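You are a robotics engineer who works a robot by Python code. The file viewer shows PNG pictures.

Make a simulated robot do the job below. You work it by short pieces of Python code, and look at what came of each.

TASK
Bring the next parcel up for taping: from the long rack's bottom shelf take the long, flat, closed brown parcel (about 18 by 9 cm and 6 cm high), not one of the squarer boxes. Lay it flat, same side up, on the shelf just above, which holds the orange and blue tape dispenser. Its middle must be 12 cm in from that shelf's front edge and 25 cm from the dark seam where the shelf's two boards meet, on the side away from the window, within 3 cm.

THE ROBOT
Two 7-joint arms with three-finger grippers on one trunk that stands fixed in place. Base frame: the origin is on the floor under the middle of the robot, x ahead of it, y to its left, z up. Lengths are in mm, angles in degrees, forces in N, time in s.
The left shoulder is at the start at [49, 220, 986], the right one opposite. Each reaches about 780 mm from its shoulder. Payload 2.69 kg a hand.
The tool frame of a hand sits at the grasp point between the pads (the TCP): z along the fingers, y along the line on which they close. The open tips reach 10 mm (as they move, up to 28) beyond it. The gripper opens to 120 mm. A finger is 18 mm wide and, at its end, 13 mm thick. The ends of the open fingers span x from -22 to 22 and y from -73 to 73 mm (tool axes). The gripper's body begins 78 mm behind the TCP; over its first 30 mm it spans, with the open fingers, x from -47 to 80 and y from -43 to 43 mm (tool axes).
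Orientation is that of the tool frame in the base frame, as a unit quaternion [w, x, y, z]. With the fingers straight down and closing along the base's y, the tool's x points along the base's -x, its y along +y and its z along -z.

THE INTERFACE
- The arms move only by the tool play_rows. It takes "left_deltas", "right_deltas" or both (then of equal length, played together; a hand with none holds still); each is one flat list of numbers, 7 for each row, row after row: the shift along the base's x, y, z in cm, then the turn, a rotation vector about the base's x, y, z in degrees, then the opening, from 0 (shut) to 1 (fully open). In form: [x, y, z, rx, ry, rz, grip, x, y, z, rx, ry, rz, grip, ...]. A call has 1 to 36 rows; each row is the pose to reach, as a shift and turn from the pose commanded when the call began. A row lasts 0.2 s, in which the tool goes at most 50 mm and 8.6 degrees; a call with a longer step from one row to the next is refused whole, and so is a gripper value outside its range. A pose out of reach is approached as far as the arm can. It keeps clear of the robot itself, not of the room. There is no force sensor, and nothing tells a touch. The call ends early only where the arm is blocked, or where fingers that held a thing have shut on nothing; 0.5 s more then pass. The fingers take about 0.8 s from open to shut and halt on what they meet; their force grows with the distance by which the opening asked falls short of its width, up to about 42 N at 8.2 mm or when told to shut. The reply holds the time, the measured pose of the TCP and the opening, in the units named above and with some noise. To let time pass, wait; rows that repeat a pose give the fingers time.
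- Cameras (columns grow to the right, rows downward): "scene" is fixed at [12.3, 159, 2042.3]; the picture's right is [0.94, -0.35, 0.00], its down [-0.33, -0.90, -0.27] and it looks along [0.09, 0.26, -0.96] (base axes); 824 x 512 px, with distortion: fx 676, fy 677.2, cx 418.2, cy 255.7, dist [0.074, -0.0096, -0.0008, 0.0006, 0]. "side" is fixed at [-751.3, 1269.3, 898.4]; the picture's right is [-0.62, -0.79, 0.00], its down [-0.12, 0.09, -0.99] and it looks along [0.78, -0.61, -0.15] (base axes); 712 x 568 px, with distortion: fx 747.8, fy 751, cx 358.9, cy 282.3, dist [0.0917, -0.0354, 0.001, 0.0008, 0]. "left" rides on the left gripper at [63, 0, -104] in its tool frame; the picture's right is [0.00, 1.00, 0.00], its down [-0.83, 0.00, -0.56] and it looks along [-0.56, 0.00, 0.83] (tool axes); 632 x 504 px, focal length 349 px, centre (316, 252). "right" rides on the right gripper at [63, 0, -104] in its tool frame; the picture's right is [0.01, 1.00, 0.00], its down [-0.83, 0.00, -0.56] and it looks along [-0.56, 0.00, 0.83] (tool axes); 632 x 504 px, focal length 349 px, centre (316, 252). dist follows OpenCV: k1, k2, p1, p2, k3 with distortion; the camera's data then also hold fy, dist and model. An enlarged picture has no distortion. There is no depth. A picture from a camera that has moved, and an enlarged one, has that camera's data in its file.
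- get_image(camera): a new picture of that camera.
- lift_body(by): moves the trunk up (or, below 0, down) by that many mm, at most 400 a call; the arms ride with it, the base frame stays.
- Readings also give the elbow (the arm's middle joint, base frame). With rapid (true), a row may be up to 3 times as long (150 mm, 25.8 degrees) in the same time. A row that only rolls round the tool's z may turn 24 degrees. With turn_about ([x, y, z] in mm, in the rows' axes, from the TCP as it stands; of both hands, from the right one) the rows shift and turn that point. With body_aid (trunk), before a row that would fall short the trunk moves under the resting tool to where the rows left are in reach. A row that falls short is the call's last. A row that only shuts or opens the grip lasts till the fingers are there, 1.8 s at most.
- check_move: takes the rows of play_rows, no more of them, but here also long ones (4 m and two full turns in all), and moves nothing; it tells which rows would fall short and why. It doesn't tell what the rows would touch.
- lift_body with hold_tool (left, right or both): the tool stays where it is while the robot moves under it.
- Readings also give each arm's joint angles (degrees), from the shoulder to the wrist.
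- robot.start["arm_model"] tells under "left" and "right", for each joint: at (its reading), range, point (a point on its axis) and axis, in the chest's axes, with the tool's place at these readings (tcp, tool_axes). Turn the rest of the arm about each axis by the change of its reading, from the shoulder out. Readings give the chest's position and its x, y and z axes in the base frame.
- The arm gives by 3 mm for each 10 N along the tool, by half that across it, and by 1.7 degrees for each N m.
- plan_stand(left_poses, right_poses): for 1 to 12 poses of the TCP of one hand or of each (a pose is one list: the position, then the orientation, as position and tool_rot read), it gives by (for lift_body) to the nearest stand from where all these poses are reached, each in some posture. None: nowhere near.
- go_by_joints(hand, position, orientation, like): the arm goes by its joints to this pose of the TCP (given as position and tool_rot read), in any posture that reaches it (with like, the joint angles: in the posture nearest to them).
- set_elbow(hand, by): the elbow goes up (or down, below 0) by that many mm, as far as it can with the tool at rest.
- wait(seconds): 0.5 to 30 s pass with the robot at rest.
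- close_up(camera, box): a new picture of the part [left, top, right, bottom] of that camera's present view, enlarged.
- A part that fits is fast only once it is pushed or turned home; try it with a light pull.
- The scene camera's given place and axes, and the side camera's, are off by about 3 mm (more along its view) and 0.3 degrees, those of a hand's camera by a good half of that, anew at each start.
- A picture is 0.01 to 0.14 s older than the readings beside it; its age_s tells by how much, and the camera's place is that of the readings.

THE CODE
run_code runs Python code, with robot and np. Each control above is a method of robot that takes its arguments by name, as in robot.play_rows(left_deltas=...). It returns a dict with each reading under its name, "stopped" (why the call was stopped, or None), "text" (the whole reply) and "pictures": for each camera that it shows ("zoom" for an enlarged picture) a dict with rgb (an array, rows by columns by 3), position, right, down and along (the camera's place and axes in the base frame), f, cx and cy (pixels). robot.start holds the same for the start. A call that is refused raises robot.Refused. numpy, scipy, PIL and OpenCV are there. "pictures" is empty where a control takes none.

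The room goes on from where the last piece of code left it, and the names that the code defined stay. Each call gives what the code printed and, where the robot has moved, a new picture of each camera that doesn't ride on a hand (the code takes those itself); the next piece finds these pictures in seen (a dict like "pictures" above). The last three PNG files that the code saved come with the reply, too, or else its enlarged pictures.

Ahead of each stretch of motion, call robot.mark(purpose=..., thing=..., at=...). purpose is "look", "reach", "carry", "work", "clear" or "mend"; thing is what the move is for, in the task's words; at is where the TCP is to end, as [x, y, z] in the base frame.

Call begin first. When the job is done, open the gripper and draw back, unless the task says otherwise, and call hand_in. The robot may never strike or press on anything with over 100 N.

Request:
begin()

```text
The code runs in /workdir/runs/start0.
time_s: 0.0
left_position: [325.9, 336.4, 848.2]
left_tool_rot: [0.0, 0.0, 1.0, 0.001]
left_width: 120.0
left_joint angles: [169.6, -23.4, -47.8, 124.4, 50.5, -56.9, -69.5]
left_elbow: [225.5, 123.8, 1199.9]
right_position: [403.9, 39.9, 930.1]
right_tool_rot: [0.001, 0.0, 1.0, 0.0]
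right_width: 119.9
right_joint angles: [149.1, 2.8, 77.4, 78.4, 125.4, 87.8, -109.0]
right_elbow: [295.5, -208.3, 1144.2]
trunk travel left (down, up): [-356.0, 82.0]
chest position: [30.8, -0.4, 994.2]
chest axes: [[0.9068, 0.0004, -0.4216], [-0.0004, 1.0, 0.0], [0.4216, 0.0002, 0.9068]]
at 0 s; pictures: scene, side
```

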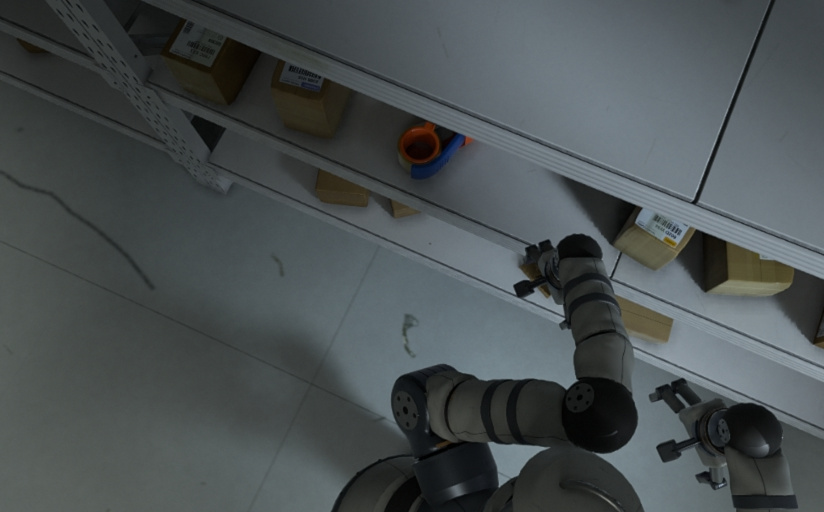

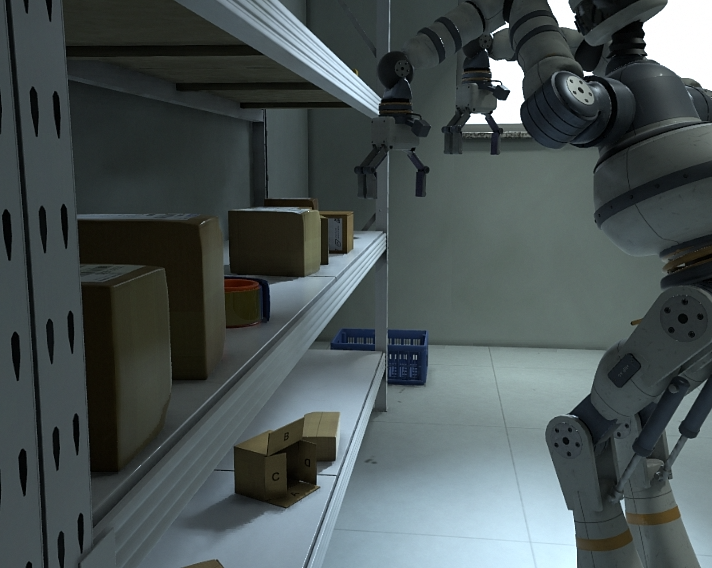

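```python
import numpy as np, cv2, json
from PIL import Image
s=robot.start
print(s.keys())
for k,v in s.items():
    if k not in('pictures','text'): print(k,v)
for c,p in s['pictures'].items():
    print(c,{k:v for k,v in p.items() if k!='rgb'})
def save(p,name,gain=1.0,sc=1):
    im=p['rgb'] if isinstance(p,dict) else p
    im=np.clip(255*(im/255.)**(1/gain),0,255).astype(np.uint8)
    if sc!=1: im=cv2.resize(im,None,fx=sc,fy=sc,interpolation=cv2.INTER_CUBIC)
    Image.fromarray(im).save(name)
L0=robot.get_image(camera='left')['pictures']['left'];R0=robot.get_image(camera='right')['pictures']['right']
save(L0,'l.png',1.4);save(R0,'r.png',1.4);save(s['pictures']['scene'],'s.png',1.6,2)
```

```text
dict_keys(['stopped', 'text', 'time_s', 'left_position', 'left_tool_rot', 'left_width', 'left_joint angles', 'left_elbow', 'right_position', 'right_tool_rot', 'right_width', 'right_joint angles', 'right_elbow', 'trunk travel left (down, up)', 'chest position', 'chest axes', 'pictures', 'arm_model'])
stopped None
time_s 0.0
left_position [325.9, 336.4, 848.2]
left_tool_rot [0.0, 0.0, 1.0, 0.001]
left_width 120.0
left_joint angles [169.6, -23.4, -47.8, 124.4, 50.5, -56.9, -69.5]
left_elbow [225.5, 123.8, 1199.9]
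right_position [403.9, 39.9, 930.1]
right_tool_rot [0.001, 0.0, 1.0, 0.0]
right_width 119.9
right_joint angles [149.1, 2.8, 77.4, 78.4, 125.4, 87.8, -109.0]
right_elbow [295.5, -208.3, 1144.2]
trunk travel left (down, up) [-356.0, 82.0]
chest position [30.8, -0.4, 994.2]
chest axes [[0.9068, 0.0004, -0.4216], [-0.0004, 1.0, 0.0], [0.4216, 0.0002, 0.9068]]
arm_model {'left': {'at': [169.61, -23.39, -47.75, 124.42, 50.46, -56.86, -69.55], 'range': [[-66.0, 170.0], [-23.0, 147.0], [-147.0, 147.0], [2.0, 144.0], [-164.0, 164.0], [-115.0, 115.0], [-172.0, 172.0]], 'point': [[20.0, 154.2, 0.0], [20.0, 220.2, 0.0], [34.5, 185.5, 78.9], [88.4, 123.8, 267.6], [146.4, 193.0, 259.4], [237.0, 336.4, 191.4], [260.2, 336.4, 141.6]], 'axis': [[0.0, -1.0, 0.0], [-0.9836, 0.0, 0.1804], [-0.1655, 0.397, -0.9028], [-0.68, 0.6171, 0.3961], [-0.4956, -0.7849, 0.3719], [0.8496, -0.3492, 0.3954], [-0.4221, -0.0005, 0.9066]], 'slides': [False, False, False, False, False, False, False], 'tcp': [330.0, 336.5, -8.4], 'tool_axes': [[-0.9066, -0.0003, -0.4221], [-0.0004, 1.0, 0.0003], [0.4221, 0.0005, -0.9066]]}, 'right': {'at': [149.07, 2.82, 77.36, 78.39, 125.41, 87.79, -109.02], 'range': [[-66.0, 170.0], [-23.0, 147.0], [-147.0, 147.0], [2.0, 144.0], [-164.0, 164.0], [-115.0, 115.0], [-172.0, 172.0]], 'point': [[20.0, -154.2, 0.0], [20.0, -220.2, 0.0], [64.8, -224.5, 74.9], [175.5, -206.9, 247.5], [215.3, -132.6, 280.5], [272.2, 40.1, 299.2], [295.5, 40.1, 249.3]], 'axis': [[0.0, -1.0, 0.0], [0.8578, 0.0, -0.5139], [0.5133, -0.0491, 0.8568], [-0.8315, 0.2186, 0.5107], [0.3113, 0.9448, 0.1024], [-0.8567, 0.3257, -0.3999], [0.4229, -0.0002, -0.9062]], 'slides': [False, False, False, False, False, False, False], 'tcp': [365.4, 40.1, 99.5], 'tool_axes': [[-0.9062, -0.0001, -0.4229], [0.0, 1.0, -0.0003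], [0.4229, -0.0002, -0.9062]]}}
scene {'position': array([  12.3,  159. , 2042.3]), 'right': array([ 0.9386, -0.3451,  0.    ]), 'down': array([-0.3319, -0.9025, -0.2746]), 'along': array([ 0.0948,  0.2577, -0.9616]), 'f': 676.0, 'cx': 418.2, 'cy': 255.7, 'fy': 677.2, 'dist': array([ 0.074 , -0.0096, -0.0008,  0.0006,  0.    ]), 'model': 'radial', 'age_s': 0.045}
right {'position': array([ 341.1,   39.3, 1036.3]), 'right': array([-4.6e-03,  1.0e+00, -5.0e-04]), 'down': array([0.8303, 0.0041, 0.5574]), 'along': array([ 0.5574,  0.0022, -0.8303]), 'f': 349.2, 'cx': 316.0, 'cy': 252.0, 'age_s': 0.017}
left {'position': array([263. , 338.3, 951.5]), 'right': array([ 3.3e-03,  1.0e+00, -5.0e-04]), 'down': array([ 0.8314, -0.0024,  0.5557]), 'along': array([ 0.5557, -0.0023, -0.8314]), 'f': 349.2, 'cx': 316.0, 'cy': 252.0, 'age_s': 0.033}
side {'position': array([-751.3, 1269.3,  898.4]), 'right': array([-0.6183, -0.7859,  0.    ]), 'down': array([-0.1201,  0.0945, -0.9883]), 'along': array([ 0.7767, -0.611 , -0.1528]), 'f': 747.8, 'cx': 358.9, 'cy': 282.3, 'fy': 751.0, 'dist': array([ 0.0917, -0.0354,  0.001 ,  0.0008,  0.    ]), 'model': 'radial', 'age_s': 0.041}
at 0 s; pictures: l.png, r.png, s.png
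```

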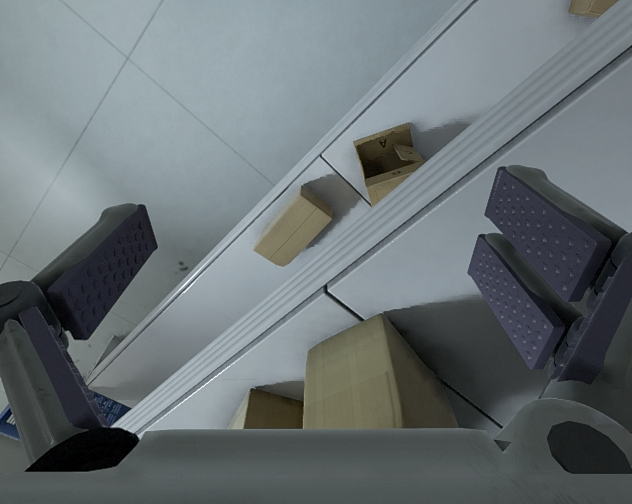

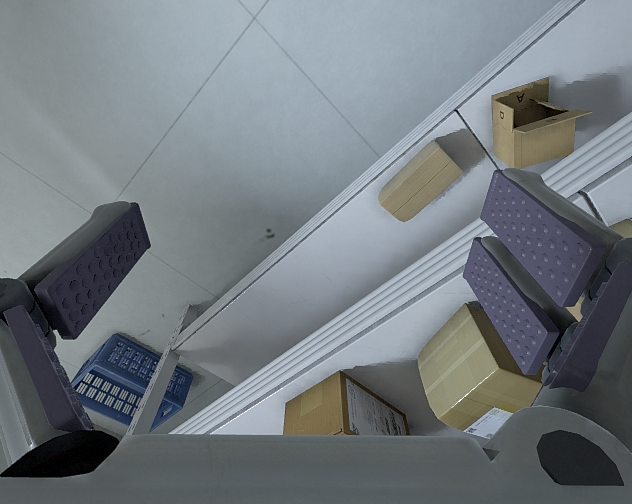

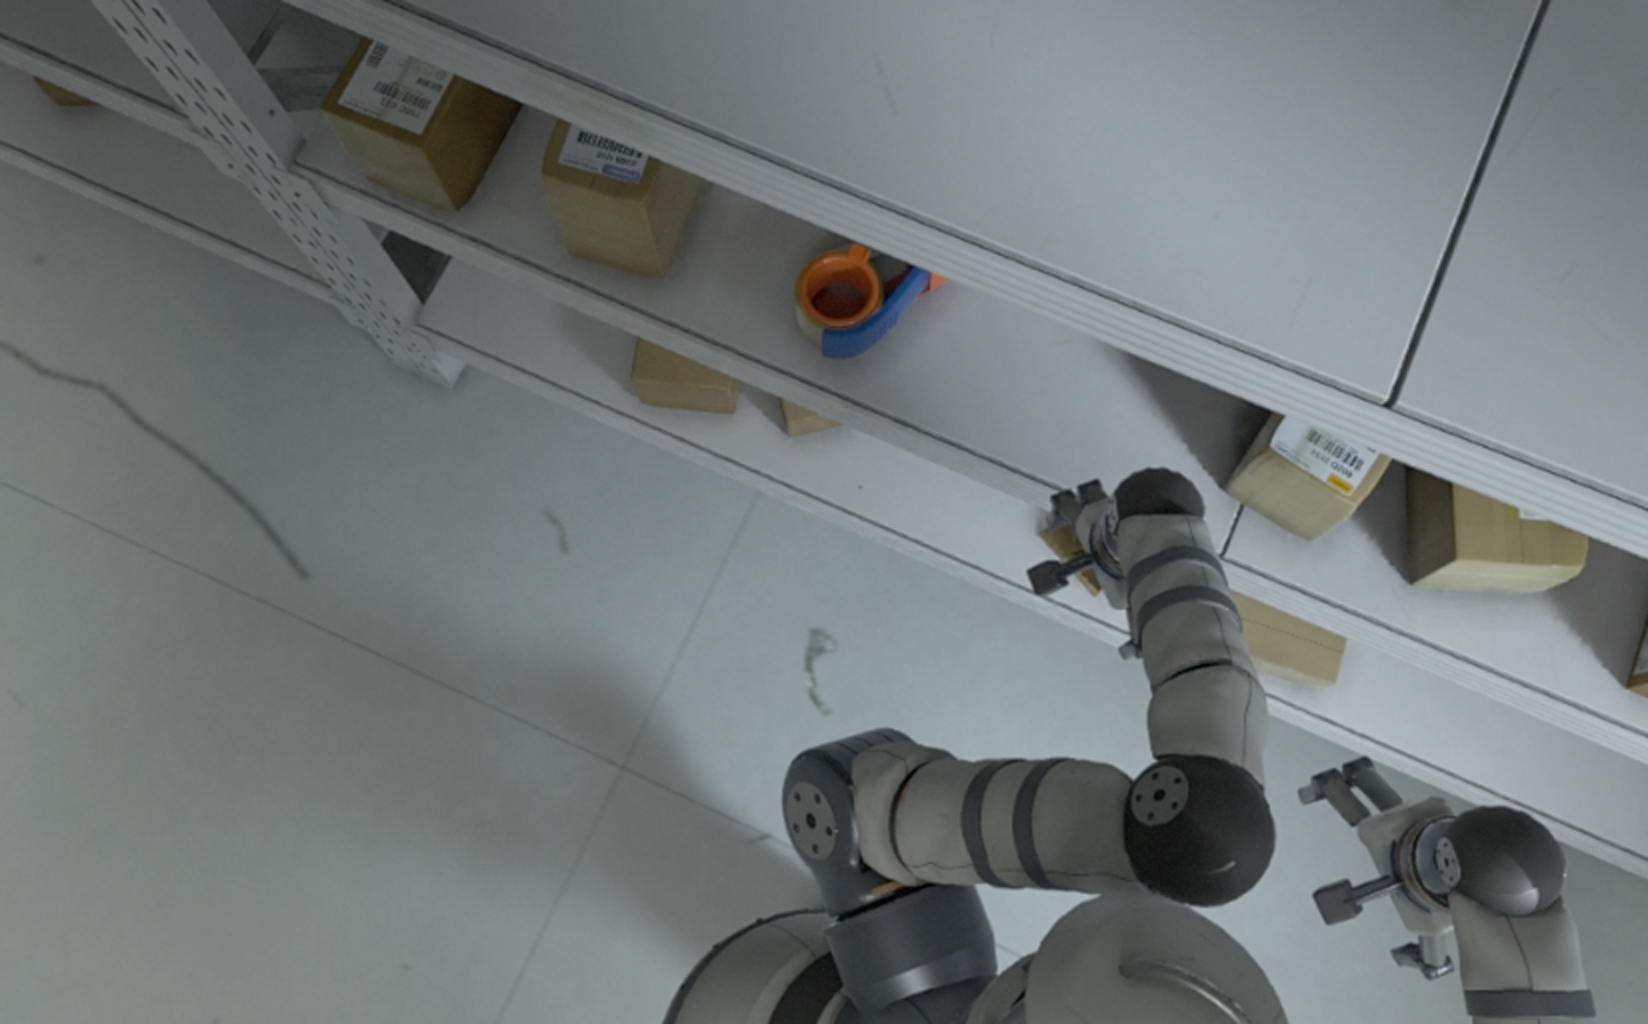

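```python
def zoom(cam,box,name=None,gain=1.4):
    p=robot.close_up(camera=cam,box=box)['pictures']['zoom']
    if name: save(p,name,gain)
    return p
def ray(p,uv):
    if 'dist' in p and p['dist'] is not None:
        K=np.array([[p['f'],0,p['cx']],[0,p.get('fy',p['f']),p['cy']],[0,0,1]])
        x,y=cv2.undistortPoints(np.array([[uv]],float),K,np.array(p['dist'],float))[0,0]
    else:
        x=(uv[0]-p['cx'])/p['f'];y=(uv[1]-p['cy'])/p.get('fy',p['f'])
    d=x*np.array(p['right'])+y*np.array(p['down'])+np.array(p['along'])
    return np.array(p['position'],float),d/np.linalg.norm(d)
def onz(p,uv,z):
    o,d=ray(p,uv);return o+d*(z-o[2])/d[2]
def tri(*obs):
    A=np.zeros((3,3));b=np.zeros(3);rs=[ray(p,uv) for p,uv in obs]
    for o,d in rs:
        M=np.eye(3)-np.outer(d,d);A+=M;b+=M@o
    X=np.linalg.solve(A,b)
    return X.round(1),[round(float(np.linalg.norm(np.cross(X-o,d))),1) for o,d in rs]
def proj(p,X):
    X=np.atleast_2d(X)-np.array(p['position'])
    x=X@p['right']/(X@p['along']);y=X@p['down']/(X@p['along'])
    if 'dist' in p and p['dist'] is not None:
        k1,k2,p1,p2,k3=p['dist'];r=x*x+y*y;f=1+k1*r+k2*r*r+k3*r**3
        x,y=x*f+2*p1*x*y+p2*(r+2*x*x),y*f+p1*(r+2*y*y)+2*p2*x*y
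    return np.c_[x*p['f']+p['cx'],y*p.get('fy',p['f'])+p['cy']]
zl=zoom('left',[230,130,450,310],'zl.png');zr=zoom('right',[360,70,610,270],'zr.png');zs=zoom('side',[200,370,380,520],'zs.png')
for z in (zl,zr,zs): print(z['rgb'].shape,{k:v for k,v in z.items() if k!='rgb'})
```

```text
(504, 632, 3) {'position': array([263. , 338.3, 951.5]), 'right': array([ 3.3e-03,  1.0e+00, -5.0e-04]), 'down': array([ 0.8314, -0.0024,  0.5557]), 'along': array([ 0.5557, -0.0023, -0.8314]), 'f': 977.8, 'cx': 248.8, 'cy': 341.6, 'age_s': 0.033}
(504, 632, 3) {'position': array([ 341.1,   39.3, 1036.3]), 'right': array([-4.6e-03,  1.0e+00, -5.0e-04]), 'down': array([0.8303, 0.0041, 0.5574]), 'along': array([ 0.5574,  0.0022, -0.8303]), 'f': 880.0, 'cx': -109.9, 'cy': 458.6, 'age_s': 0.017}
(571, 712, 3) {'position': array([-751.3, 1269.3,  898.4]), 'right': array([-0.6183, -0.7859,  0.    ]), 'down': array([-0.1201,  0.0945, -0.9883]), 'along': array([ 0.7767, -0.611 , -0.1528]), 'f': 2892.8, 'cx': 621.1, 'cy': -336.0, 'age_s': 0.041}
at 0 s; pictures: zl.png, zr.png, zs.png
```

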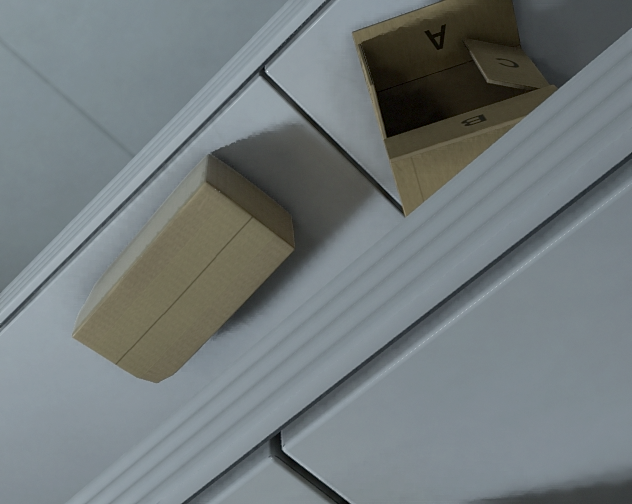

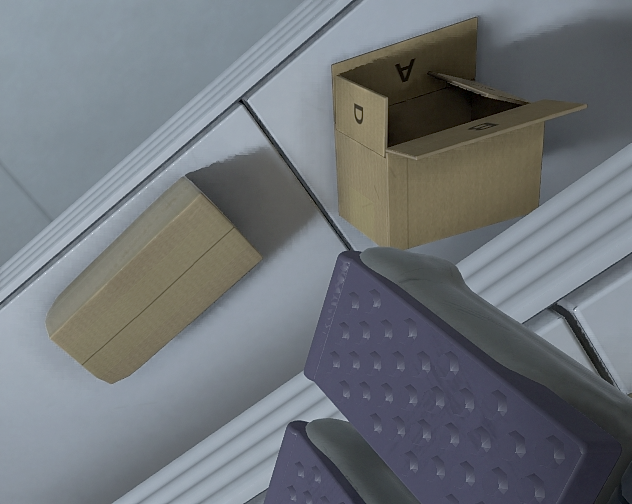

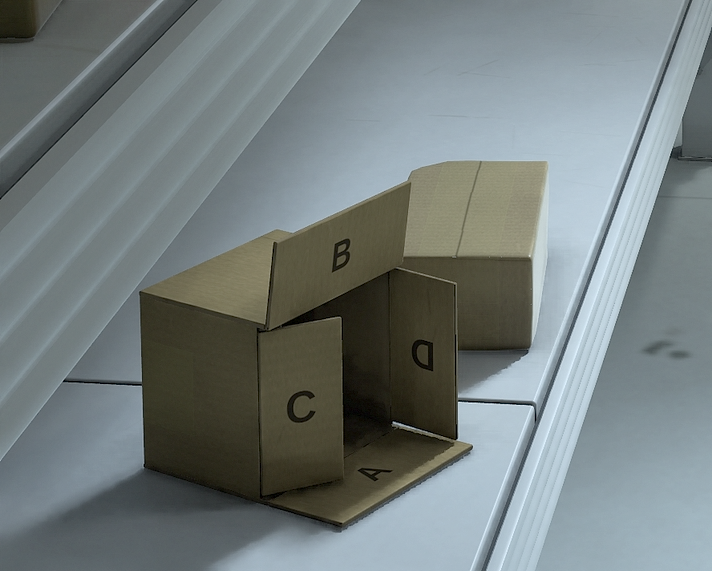

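```python
S0=s['pictures']['scene'];D0=s['pictures']['side']
print('top front-left',tri((zl,(205,180)),(zr,(201,194)),(zs,(532,258))))
print('top front-right',tri((zl,(73,336)),(zr,(50,337)),(zs,(548,162))))
print('top back-left',tri((zl,(294,248)),(zr,(262,260))))
print('top back-right',tri((zl,(158,382)),(zr,(111,383))))
print('tape line left',tri((zl,(253,217)),(zr,(234,229)),(zs,(458,256))))
print('tape line right',tri((zl,(117,364)),(zr,(83,364)),(zs,(481,162))))
print('bottom front-left',tri((zl,(211,153)),(zr,(186,176)),(zs,(529,349))))
print('seam low',tri((zl,(262,70)),(zr,(242,100)),(zs,(536,405))))
print('seam mid',tri((zl,(276,445)),(zr,(561,309))))
print('open box A corner',tri((zl,(353,32)),(zr,(332,65)),(zs,(472,447))))
print('open box A corner2',tri((zr,(477,17)),(zs,(341,526))))
print('open box B corner',tri((zl,(390,158)),(zr,(417,158)),(zs,(410,182))))
print('open box B corner',tri((zl,(556,87)),(zr,(586,105)),(zs,(274,243))))
zs2=zoom('side',[200,180,420,356],'zs2.png');zc=zoom('scene',[480,170,760,400],'zc.png');zs3=zoom('side',[150,0,420,216],'zs3.png')
```

```text
top front-left (array([565.2, 303.2, 291.5]), [3.4, 4.1, 2.1])
top front-right (array([700.9, 190.7, 290.9]), [3.7, 3.0, 2.6])
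top back-left (array([629. , 373.1, 278.9]), [3.6, 3.6])
top back-right (array([761.5, 258.7, 271.2]), [1.9, 1.9])
tape line left (array([594.5, 337.4, 292.5]), [3.7, 4.7, 3.4])
tape line right (array([728.6, 224.5, 291. ]), [3.4, 3.2, 2.8])
bottom front-left (array([566.5, 305.7, 235.9]), [2.6, 3.8, 2.9])
seam low (array([503.3, 345. , 231.4]), [3.5, 3.3, 1.2])
seam mid (array([507.3, 348.4, 660.4]), [1.5, 1.5])
open box A corner (array([473.7, 411.5, 235.7]), [2.9, 3.6, 1.9])
open box A corner2 (array([438.8, 518.5, 235.4]), [2.2, 2.2])
open box B corner (array([511.4, 424.6, 378.6]), [3.4, 4.2, 1.7])
open box B corner (array([472.4, 528.7, 377.4]), [10.3, 6.9, 3.6])
at 0 s; pictures: zs2.png, zc.png, zs3.png
```

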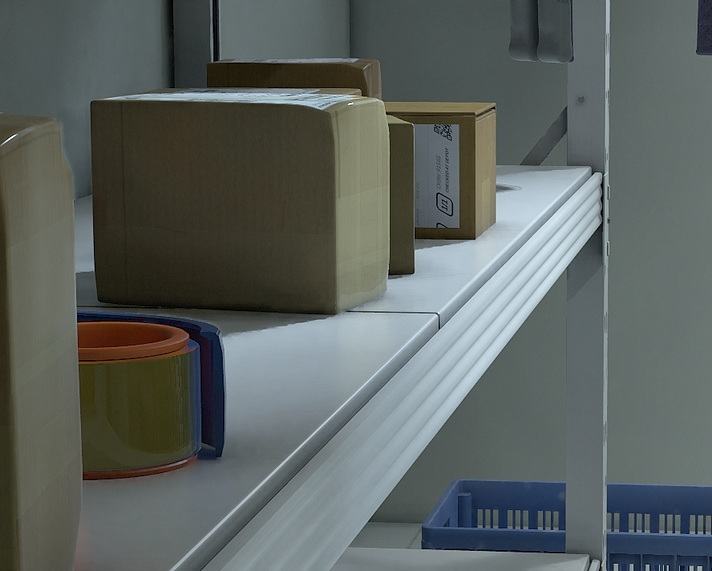

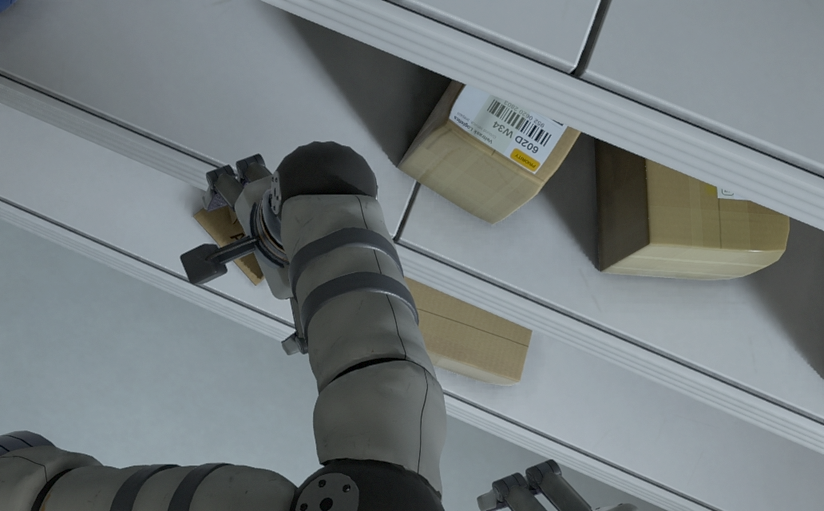

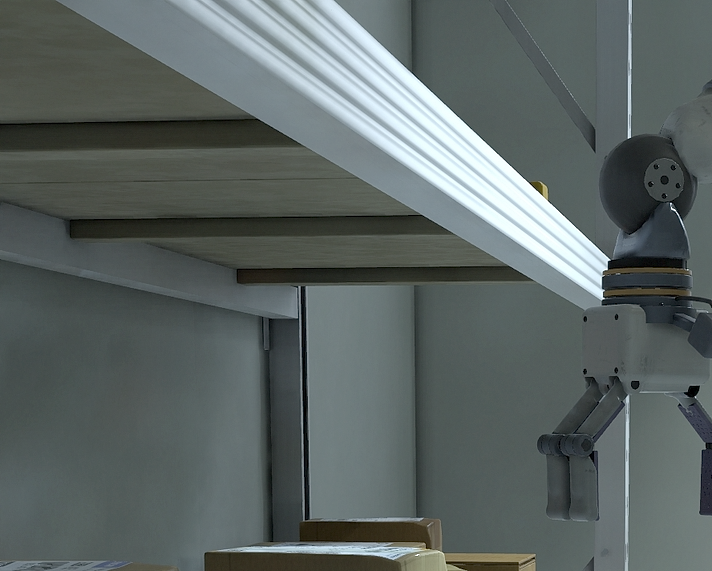

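```python
print('seam mid',tri((zl,(276,447)),(zr,(563,311)),(zs2,(438,314)),(zc,(397,239))))
print('par corner',tri((zl,(73,336)),(zr,(50,337)),(zs,(548,162)),(zc,(520,381))))
print('par tape',tri((zl,(117,364)),(zr,(83,364)),(zs,(481,162)),(zc,(528,346))))
for uv in [(150,83),(300,142.5),(520,250),(612,279),(820,364)]: print('mid edge',onz(S0,uv,662).round())
for uv in [(209,162),(560,316),(820,427)]: print('low edge',onz(S0,uv,232).round())
for z in (1050,1070,1090,1110): print(z,onz(zc,(577,75),z).round())
za=zoom('scene',[130,0,490,224],'za.png',1.7);zb=zoom('scene',[380,80,700,280],'zb.png',1.7);zd=zoom('side',[60,260,420,548],'zd.png',1.7)
```

```text
seam mid (array([505.6, 345.1, 667.4]), [4.6, 0.9, 2.0, 3.2])
par corner (array([703.7, 190.1, 289.9]), [4.9, 0.8, 3.9, 4.4])
par tape (array([731.1, 224.1, 290.1]), [4.5, 1.4, 3.9, 3.8])
mid edge [-280. 1116.  662.]
mid edge [ -8. 864. 662.]
mid edge [356. 466. 662.]
mid edge [511. 342. 662.]
mid edge [818.  45. 662.]
low edge [-277. 1114.  232.]
low edge [492. 353. 232.]
low edge [ 989. -130.  232.]
1050 [ 538.  357. 1050.]
1070 [ 528.  353. 1070.]
1090 [ 517.  349. 1090.]
1110 [ 506.  345. 1110.]
at 0 s; pictures: za.png, zb.png, zd.png
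```

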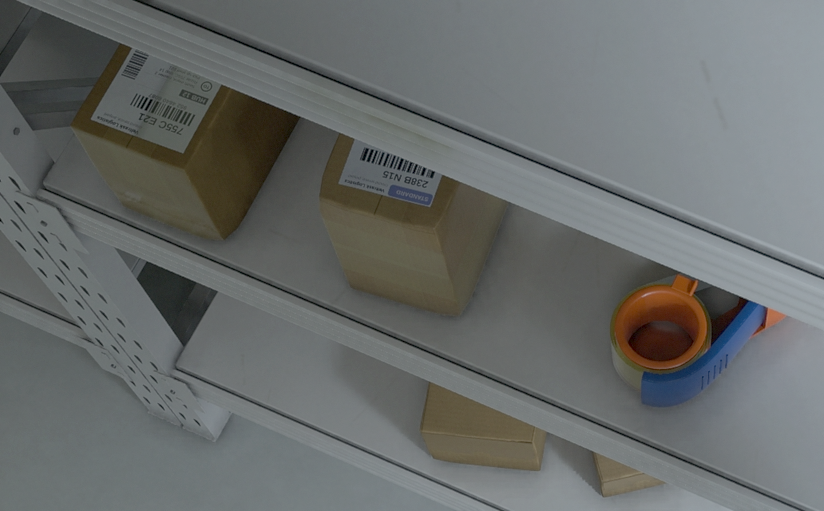

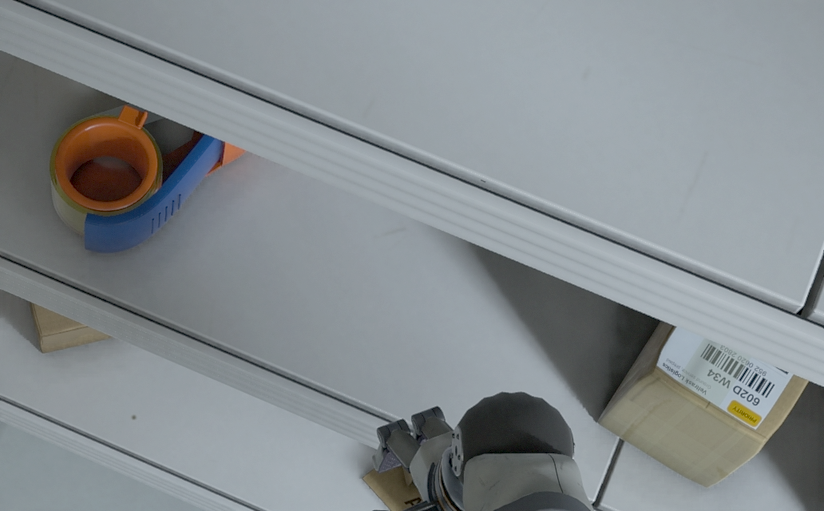

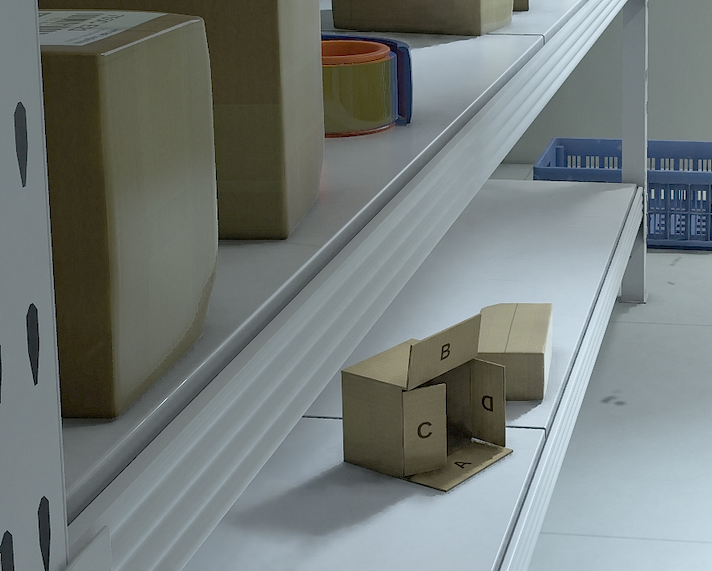

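```python
a=np.radians(-44.5);U=np.array([np.cos(a),np.sin(a),0]);V=np.array([-np.sin(a),np.cos(a),0]);Z=np.array([0,0,1.]);O=np.array([505.,345,0])
RK=np.c_[U,V,Z]
def rk(X): return ((np.array(X)-O)@RK).round(1)
def bs(q): return O+RK@np.array(q,float)
def onv(p,uv,v):
    o,d=ray(p,uv);return o+d*(v-(o-O)@V)/(d@V)
def line2(*obs):
    A=[];b=[]
    for p,uv in obs:
        o,d=ray(p,uv);o=(o-O)@RK;d=d@RK;n=np.array([d[2],-d[1]]);n/=np.linalg.norm(n);A.append(n);b.append(n@o[1:])
    A=np.array(A);x=np.linalg.lstsq(A,np.array(b),rcond=None)[0];return x.round(1),(A@x-b).round(1)
for n,X in dict(fl=[565.2,303.2,291.5],fr=[702,190.5,290.9],bl=[629,373,279],br=[761.5,258.7,271],tl=[594.5,337.4,292.5],tr=[729.6,224.5,291],A=[473.7,411.5,235.7],B=[511.4,424.6,378.6],robot=[0,0,0],LS=[49,220,986],RS=[49,-220,986],L=s['left_position'],R=s['right_position'],LE=s['left_elbow'],RE=s['right_elbow']).items(): print(n,rk(X))
print('back-left on z291',rk(onz(zl,(294,248),290)),rk(onz(zr,(262,260),290)))
print('front-left on z291',rk(onz(zl,(205,180),290)),rk(onz(zr,(201,194),290)))
print('mid board edge',rk(onz(za,(42,184),667)),rk(onz(zb,(0,253),667)),rk(onz(zb,(385,419),667)),rk(onz(zc,(397,239),667)),rk(onz(zc,(820,420),667)))
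print('mid board edge side',rk(onz(zs2,(438,314),667)),rk(onz(zs2,(590,167),667)),rk(onz(zs2,(170,570),667)))
print('mid beam lower front',line2((zl,(406,216)),(zr,(538,208)),(zs2,(352,548)),(zb,(100,334))))
print('low beam lower front',line2((zl,(133,156)),(zr,(52,221)),(zs,(545,560))))
print('top beam lower front',line2((zs3,(400,170)),(zb,(400,214))))
print('top beam upper front',line2((zs3,(450,108)),(zb,(400,156))))
print('top beam lower back',rk(onz(zs3,(300,145),1040)))
print('dispenser',rk(onz(zb,(110,252),667)),rk(onz(zb,(245,153),690)),rk(onz(zb,(170,215),690)))
print('box602',rk(onz(zb,(598,419),667)),rk(onz(zb,(708,487),667)),rk(onz(zs2,(336,314),667)),rk(onz(zs2,(97,303),667)))
print('seam dir',rk(onz(L0,(327,290),667)),rk(onz(L0,(361,319),667)),rk(onz(L0,(500,426),667)))
print('openbox',rk(onz(zr,(339,214),233)),rk(onz(zr,(539,207),233)),rk(onz(zr,(395,255),233)))
```

```text
fl [ 72.2  12.4 291.5]
fr [248.8  27.9 290.9]
bl [ 68.8 106.9 279. ]
br [243.4 118.2 271. ]
tl [ 69.2  57.3 292.5]
tr [244.7  71.5 291. ]
A [-68.9  25.5 235.7]
B [-51.2  61.3 378.6]
robot [-118.4 -600.     0. ]
LS [-237.6 -408.8  986. ]
RS [  70.8 -722.6  986. ]
L [-121.7 -131.7  848.2]
R [ 141.7 -288.5  930.1]
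LE [ -44.3 -353.7 1199.9]
RE [ 238.4 -541.5 1144.2]
back-left on z291 [ 63.   98.8 290. ] [ 70.4 104.4 290. ]
front-left on z291 [ 69.2  11.7 290. ] [ 75.   16.5 290. ]
mid board edge [-1105.5     2.8   667. ] [-533.7    1.2  667. ] [-180.9   -1.1  667. ] [  3.4   2.3 667. ] [4.112e+02 6.000e-01 6.670e+02]
mid board edge side [1.22e+01 6.00e-01 6.67e+02] [1140.4   -9.7  667. ] [-662.8    8.   667. ]
mid beam lower front (array([-11.8, 609.5]), array([-0.3,  1.4, -1.4,  0.3]))
low beam lower front (array([-18.5, 188.3]), array([ 1.2,  1.1, -2.2]))
top beam lower front (array([  -6.4, 1048.4]), array([ 0., -0.]))
top beam upper front (array([  -3.5, 1114.1]), array([0., 0.]))
top beam lower back [-547.9   13.5 1040. ]
dispenser [-448.9   40.6  667. ] [-377.7  161.6  690. ] [-412.8   83.1  690. ]
box602 [-20.5  71.4 667. ] [ 81.2  53.6 667. ] [  4.9  66.9 667. ] [ 37.4 236.5 667. ]
seam dir [-5.30e+00  4.00e-01  6.67e+02] [ -2.3  57.8 667. ] [-6.000e-01  3.663e+02  6.670e+02]
openbox [ -6.2 149.5 233. ] [-139.3  274.5  233. ] [-23.5 223.2 233. ]
at 0 s; pictures: none, as the robot has not moved
```

```python
from scipy.spatial.transform import Rotation as Ro, Slerp
from scipy.optimize import least_squares
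def q2R(q): return Ro.from_quat([q[1],q[2],q[3],q[0]]).as_matrix()
def R2q(R): x=Ro.from_matrix(R).as_quat();return [float(x[3]),float(x[0]),float(x[1]),float(x[2])]
RD=np.diag([-1.,1,-1])
def toolR(yaw,tilt): # yaw: base angle of the parcel's long axis; tilt>0: fingers point toward +long axis
    return Ro.from_euler('z',yaw,degrees=True).as_matrix()@Ro.from_euler('y',-tilt,degrees=True).as_matrix()@RD
print(toolR(-39.8,20).round(2))
PC=bs([157,64.5,262]);TG=bs([-250,115,697]);print(PC,TG)
for t in (0,10,20,30,40):
    for nm,P in (('pick',[PC]),('place',[TG]),('both',[PC,TG])):
        r=robot.plan_stand(left_poses=[list(map(float,p))+R2q(toolR(-39.8,t)) for p in P]);print(t,nm,r['text'])
```

```text
[[-0.72  0.64  0.26]
 [ 0.6   0.77 -0.22]
 [-0.34  0.   -0.94]]
[662.18896806 280.96189948 262.        ] [407.29195311 602.25111773 697.        ]
0 pick by: None
0 place by: -100.0
0 both by: None
10 pick by: None
10 place by: -100.0
10 both by: None
20 pick by: None
20 place by: -100.0
20 both by: None
30 pick by: -300.0
30 place by: -100.0
30 both by: None
40 pick by: -300.0
40 place by: -100.0
40 both by: None
at 0 s; pictures: scene, side
```

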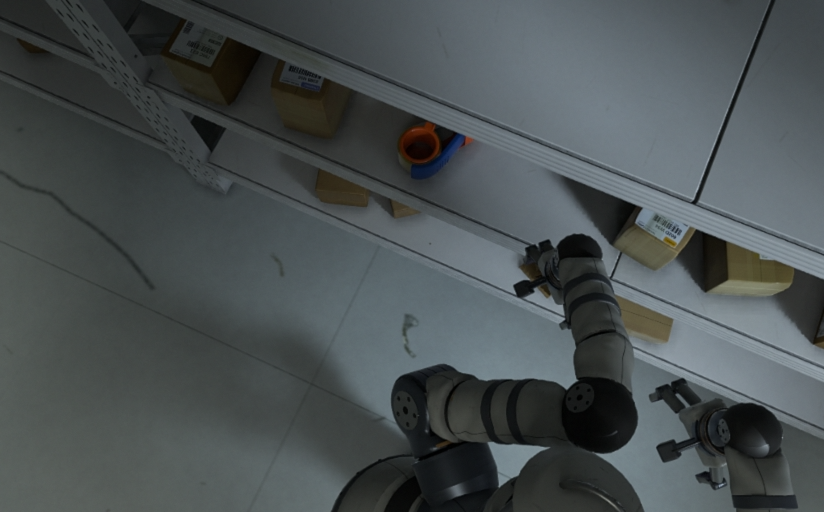

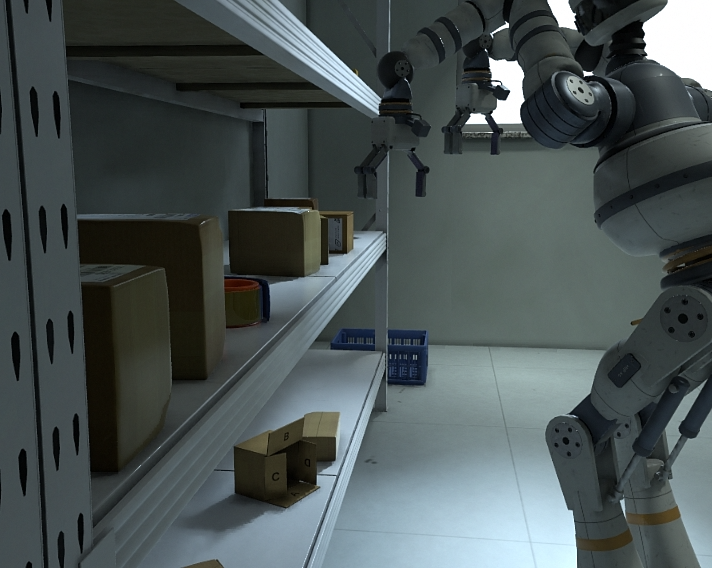

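```python
import time
def stand_w(w,d):
    z=np.array(d,float);z/=np.linalg.norm(z);y=np.cross([0,0,1.],z);y/=np.linalg.norm(y);x=np.cross(y,z)
    return robot.plan_stand(left_poses=[list(map(float,np.array(w)+220*z))+R2q(np.c_[x,y,z])])['by']
t0=time.time()
for z in (800,600,450,300,200):
    out=[]
    for x in range(300,760,30):
        w=np.array([x,220,z]);out.append((x,stand_w(w,w-np.array([100,220,z+200]))))
    print(z,out,time.time()-t0)
```

```text
800 [(300, 0.0), (330, 0.0), (360, 0.0), (390, 0.0), (420, 0.0), (450, 0.0), (480, -100.0), (510, -100.0), (540, -200.0), (570, -300.0), (600, -300.0), (630, -300.0), (660, None), (690, None), (720, None), (750, None)] 1.7498648166656494
600 [(300, -100.0), (330, -100.0), (360, -100.0), (390, -100.0), (420, -100.0), (450, -200.0), (480, -200.0), (510, -300.0), (540, -300.0), (570, -300.0), (600, -300.0), (630, -300.0), (660, None), (690, None), (720, None), (750, None)] 3.478090763092041
450 [(300, -200.0), (330, -200.0), (360, -200.0), (390, -200.0), (420, -300.0), (450, -300.0), (480, -300.0), (510, -300.0), (540, -300.0), (570, -300.0), (600, -300.0), (630, None), (660, None), (690, None), (720, None), (750, None)] 5.363746881484985
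300 [(300, -300.0), (330, -300.0), (360, -300.0), (390, -300.0), (420, -300.0), (450, -300.0), (480, -300.0), (510, None), (540, None), (570, None), (600, None), (630, None), (660, None), (690, None), (720, None), (750, None)] 7.146965265274048
200 [(300, -300.0), (330, -300.0), (360, -300.0), (390, None), (420, None), (450, None), (480, None), (510, None), (540, None), (570, None), (600, None), (630, None), (660, None), (690, None), (720, None), (750, None)] 8.866432428359985
at 0 s; pictures: scene, side
```

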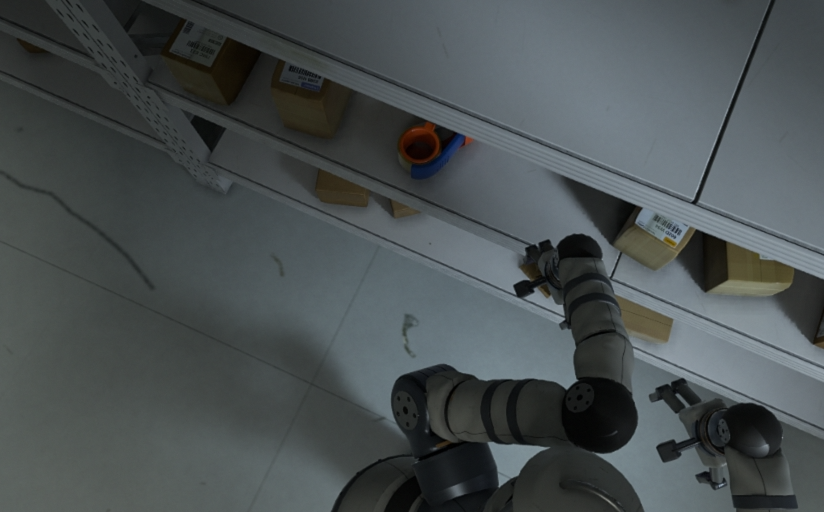

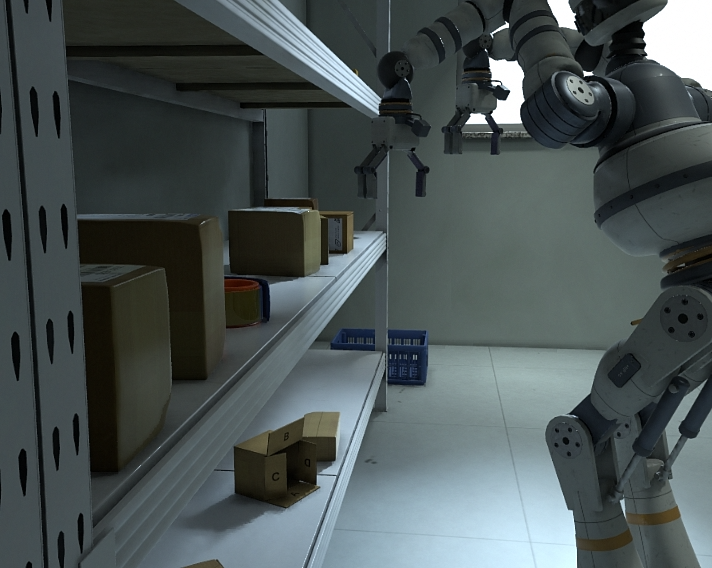

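```python
for by in (0,-100,-200,-300):
    c=np.array([60,220,986+by]);pts=[]
    for el in (-70,-55,-40,-25,-10):
        d=np.array([np.cos(np.radians(el)),0,np.sin(np.radians(el))]);lo,hi=330,750
        for i in range(7):
            m=(lo+hi)/2;b=stand_w(c+m*d,d)
            if b is not None and b>=by: lo=m
            else: hi=m
        pts.append((c+lo*d)[[0,2]])
    pts=np.array(pts);f=least_squares(lambda x:np.linalg.norm(pts-x[:2],axis=1)-x[2],[60,986+by,540])
    print(by,pts.round().tolist(),f.x.round(),f.fun.round(1))
```

```text
0 [[214.0, 562.0], [317.0, 619.0], [401.0, 700.0], [463.0, 798.0], [495.0, 909.0]] [ 49. 983. 453.] [ 0.2 -0.1 -0.8  1.3 -0.5]
-100 [[216.0, 459.0], [323.0, 511.0], [411.0, 592.0], [478.0, 691.0], [514.0, 806.0]] [ 69. 886. 452.] [-0.2  0.8 -1.1  0.7 -0.2]
-200 [[218.0, 353.0], [328.0, 403.0], [423.0, 481.0], [493.0, 584.0], [534.0, 702.0]] [ 88. 787. 453.] [ 0.  -0.2  0.6 -0.5  0.2]
-300 [[251.0, 160.0], [389.0, 217.0], [506.0, 311.0], [597.0, 436.0], [643.0, 583.0]] [121. 676. 532.] [ 0.3 -0.2 -1.2  1.8 -0.7]
at 0 s; pictures: scene, side
```

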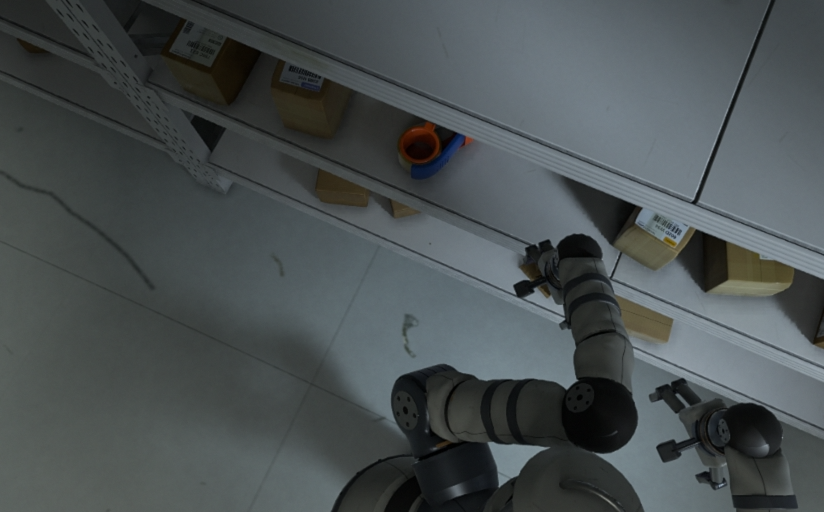

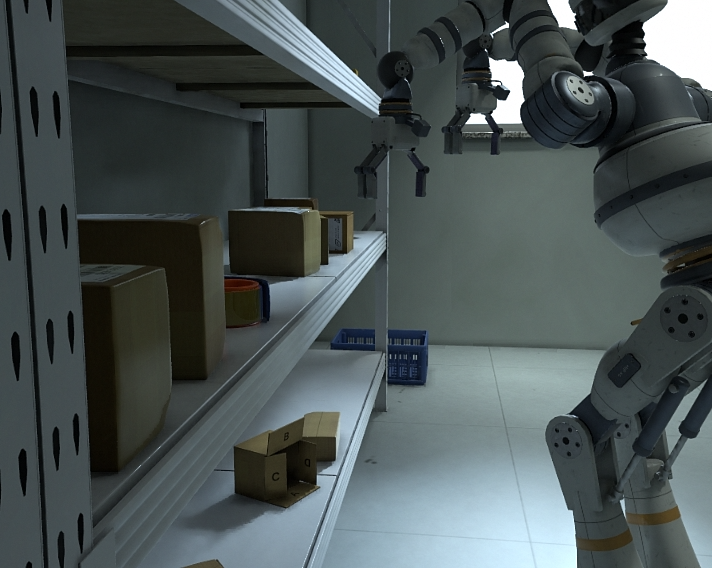

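```python
AM=s['arm_model']['left'];Q0=np.array(AM['at']);RG=np.array(AM['range']);PT=np.array(AM['point']);AX=np.array(AM['axis']);AX/=np.linalg.norm(AX,axis=1)[:,None]
def chest(r): return np.array(r['chest position']),np.array(r['chest axes']).T
def chest_est(sx,sz,pitch):
    R=Ro.from_euler('y',pitch,degrees=True).as_matrix();return np.array([sx,0,sz])-R@[20,0,0],R
def fk(q,C):
    R=np.eye(3);t=np.zeros(3);P=[]
    Rs=Ro.from_rotvec(AX*np.radians(np.array(q)-Q0)[:,None]).as_matrix()
    for i in range(7):
        P.append(R@PT[i]+t);t=t+R@(PT[i]-Rs[i]@PT[i]);R=R@Rs[i]
    p=R@np.array(AM['tcp'])+t;Rt=R@np.array(AM['tool_axes']).T
    return C[0]+C[1]@p,C[1]@Rt,C[0]+np.array(P)@C[1].T
C0=chest(s);p,R,P=fk(Q0,C0);print(p.round(1),R.round(3),P.round())
def ik(p,R,C,q0,w=0.02,ez=None):
    def f(q):
        a,b,P=fk(q,C);r=[a-p,200*Ro.from_matrix(b@R.T).as_rotvec(),w*(q-q0)]
        if ez is not None:r.append([0.2*(P[3][2]-ez)])
        return np.concatenate(r)
    r=least_squares(f,np.clip(q0,RG[:,0]+.01,RG[:,1]-.01),bounds=(RG[:,0],RG[:,1]))
    return r.x,np.linalg.norm(r.fun[:6])
CL=chest_est(130,630,35)
rng=np.random.default_rng(0)
def enum(p,R,C,n=40):
    out=[]
    for i in range(n):
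        q,e=ik(p,R,C,rng.uniform(RG[:,0],RG[:,1]),0.002)
        if e<1: out.append((q,rk(fk(q,C)[2][3])))
    out.sort(key=lambda x:(x[0][5]>0,x[1][2]))
    for q,e in out: print(q.round(),e.round())
print('pick');enum(PC,toolR(-39.8,28),CL)
print('pre');enum(bs([100,-120,700]),toolR(-39.8,28),C0)
print('place');enum(TG,toolR(45.5,28),chest_est(69,886,28))
```

```text
[326.4 336.2 847.5] [[-1.    -0.001  0.001]
 [-0.001  1.     0.   ]
 [-0.001  0.    -1.   ]] [[  49.  154.  986.]
 [  49.  220.  986.]
 [  95.  185. 1051.]
 [ 224.  123. 1200.]
 [ 273.  193. 1168.]
 [ 326.  336. 1068.]
 [ 326.  336. 1013.]]
pick
[  82.   39.  134.   66. -111.  -63.  -29.] [-165. -100.  482.]
[  87.   43.  122.   66. -104.  -58.  -27.] [-170.  -89.  501.]
[  88.   43.  120.   66. -102.  -57.  -27.] [-170.  -88.  505.]
[ 96.  45. 106.  66. -94. -51. -26.] [-170.  -78.  527.]
[106.  46.  87.  66. -83. -43. -26.] [-164.  -70.  555.]
[112.  45.  74.  66. -74. -38. -28.] [-157.  -66.  574.]
[112.  45.  74.  66. -74. -38. -28.] [-157.  -66.  574.]
[ -66.  135. -109.   66.  -72.  -37.  -28.] [-155.  -65.  578.]
[ -66.  135. -109.   66.  -72.  -37.  -28.] [-155.  -65.  578.]
[126.  39.  46.  66. -45. -27. -40.] [-129.  -64.  615.]
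[128.  38.  42.  66. -40. -26. -43.] [-124.  -65.  620.]
[129.  37.  38.  66. -33. -25. -47.] [-117.  -66.  626.]
[ -49.  145. -147.   66.  -24.  -23.  -52.] [-110.  -68.  632.]
[ -49.  145. -147.   66.  -24.  -23.  -52.] [-110.  -68.  632.]
[ 134.    4.  -23.   66.   79.  -41. -110.] [   7. -128.  649.]
[ 77.  35. 147.  66.  61.  69. 148.] [-157. -114.  462.]
[ 77.  35. 147.  66.  61.  69. 148.] [-157. -114.  462.]
[ 77.  35. 147.  66.  61.  69. 148.] [-157. -114.  462.]
[  87.  -12. -122.   66.  -20.   88.   98.] [  17. -212.  465.]
[ 98.  46. 102.  66.  88.  49. 154.] [-169.  -76.  533.]
[109. -16. -81.  66. -52.  75.  80.] [  55. -199.  545.]
[118.  44.  64.  66. 114.  34. 150.] [-149.  -64.  589.]
[119.  44.  62.  66. 116.  33. 149.] [-148.  -64.  592.]
[119.  44.  62.  66. 116.  33. 149.] [-147.  -64.  592.]
[127.  39.  45.  66. 136.  27. 140.] [-128.  -64.  617.]
[127.  38.  43.  66. 139.  26. 138.] [-125.  -65.  619.]
[130.  36.  35.  66. 151.  24. 131.] [-114.  -67.  629.]
[132.  33.  29.  66. 164.  23. 122.] [-103.  -70.  637.]
[132.  33.  29.  66. 164.  23. 122.] [-103.  -70.  637.]
[132.  -1. -30.  66. -92.  46.  69.] [  21. -139.  640.]
[ 134.    4.  -22.   66. -102.   40.   70.] [   5. -126.  650.]
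pre
[  69.   49.  133.  108. -119.  -74.    5.] [-269. -152.  850.]
[  73.   51.  126.  108. -117.  -71.    7.] [-271. -145.  865.]
[ 102.   56.   88.  108. -108.  -53.   15.] [-269. -121.  945.]
[ 112.   56.   76.  108. -105.  -48.   17.] [-263. -118.  969.]
[ -54.  128. -123.  108. -101.  -38.   21.] [-248. -118. 1010.]
[ -48.  131. -131.  108.  -99.  -34.   22.] [-239. -119. 1027.]
[144.  38.  28. 108. -92. -18.  26.] [-199. -135. 1081.]
[150.  25.  14. 108. -68.  -3.  11.] [-153. -162. 1117.]
[150.  24.  13. 108. -58.  -2.   2.] [-150. -164. 1119.]
[151.  23.  12. 108. -23.  -1. -32.] [-145. -167. 1121.]
[151.  22.  11. 108.  15.  -1. -69.] [-142. -169. 1123.]
[151.  22.  11. 108.  30.  -1. -84.] [-141. -169. 1123.]
[ 110.   56.   79.  108.   74.   49. -163.] [-264. -118.  964.]
[ 118.   55.   68.  108.   76.   44. -161.] [-258. -117.  985.]
[ -59.  126. -116.  108.   77.   42. -161.] [-255. -117.  993.]
[ 139.   44.   37.  108.   84.   25. -156.] [-219. -126. 1057.]
[151.  24.  13. 108. 132.   2. 172.] [-148. -165. 1120.]
[151.  24.  13. 108. 132.   2. 172.] [-148. -165. 1120.]
[151.  24.  13. 108. 135.   2. 169.] [-147. -165. 1120.]
[151.  23.  12. 108. 151.   1. 154.] [-146. -166. 1121.]
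[151.  23.  12. 108. 158.   1. 147.] [-145. -167. 1121.]
[151.  23.  12. 108. 164.   1. 141.] [-145. -167. 1122.]
[151.  23.  12. 108. 164.   1. 141.] [-145. -167. 1122.]
[151.  23.  12. 108. 164.   1. 141.] [-145. -167. 1122.]
[151.  23.  12. 108. 164.   1. 141.] [-145. -167. 1122.]
[ 151.   22.   11.  108. -144.    1.   90.] [-141. -170. 1124.]
[ 152.   18.    7.  108. -101.    6.   50.] [-126. -180. 1130.]
[152.  13.   4. 108. -94.  10.  45.] [-110. -192. 1135.]
[152.  -2.  -8. 108. -84.  26.  46.] [ -56. -236. 1137.]
place
[   9.   76. -147.   99. -121.  -86.   45.] [-421. -187.  826.]
[ -16.   82. -129.   99. -116.  -79.   49.] [-429. -188.  859.]
[ -19.   82. -126.   99. -115.  -78.   49.] [-429. -188.  861.]
[ -23.   82. -123.   99. -115.  -78.   49.] [-430. -188.  864.]
[ 130.   96.   81.   99. -112.  -74.   51.] [-431. -189.  880.]
[ 130.   96.   81.   99. -112.  -74.   51.] [-431. -189.  880.]
[ -55.   84.  -95.   99. -112.  -74.   51.] [-431. -189.  883.]
[ -62.   84.  -89.   99. -111.  -73.   51.] [-431. -189.  887.]
[ -66.   84.  -85.   99. -111.  -72.   51.] [-431. -189.  889.]
[ 102.   97.  106.   99. -110.  -71.   52.] [-431. -189.  895.]
[  84.   98.  121.   99. -108.  -69.   53.] [-431. -189.  906.]
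[126.   3. -84.  99. 107. -67. -62.] [ -48. -164.  925.]
[  49.  104.  147.   99. -102.  -59.   56.] [-423. -189.  946.]
[145.   7. -67.  99.  93. -47. -66.] [ -83. -168. 1006.]
[154.  12. -59.  99.  84. -36. -66.] [-116. -170. 1040.]
[170.  24. -46.  99.  54. -17. -50.] [-193. -176. 1078.]
[ -0. 147. 141.  99. -11. -11.   6.] [-252. -180. 1082.]
[  97.    6. -109.   99.  -50.   95.  133.] [ -69. -164.  793.]
[ 100.    5. -107.   99.  -52.   92.  131.] [ -63. -164.  806.]
[ 170.   99.   46.   99.   63.   80. -132.] [-428. -188.  853.]
[ 153.   97.   61.   99.   66.   77. -131.] [-430. -188.  867.]
[ 130.   96.   80.   99.   68.   74. -129.] [-431. -189.  880.]
[ 130.   96.   81.   99.   68.   74. -129.] [-431. -189.  880.]
[ -66.   84.  -85.   99.   69.   72. -129.] [-431. -189.  889.]
[127.   3. -83.  99. -73.  67. 118.] [ -48. -164.  927.]
[146.   8. -66.  99. -87.  46. 114.] [ -86. -168. 1010.]
[   9.  137.  147.   99.  117.   20. -132.] [-310. -183. 1069.]
at 0 s; pictures: none, as the robot has not moved
```

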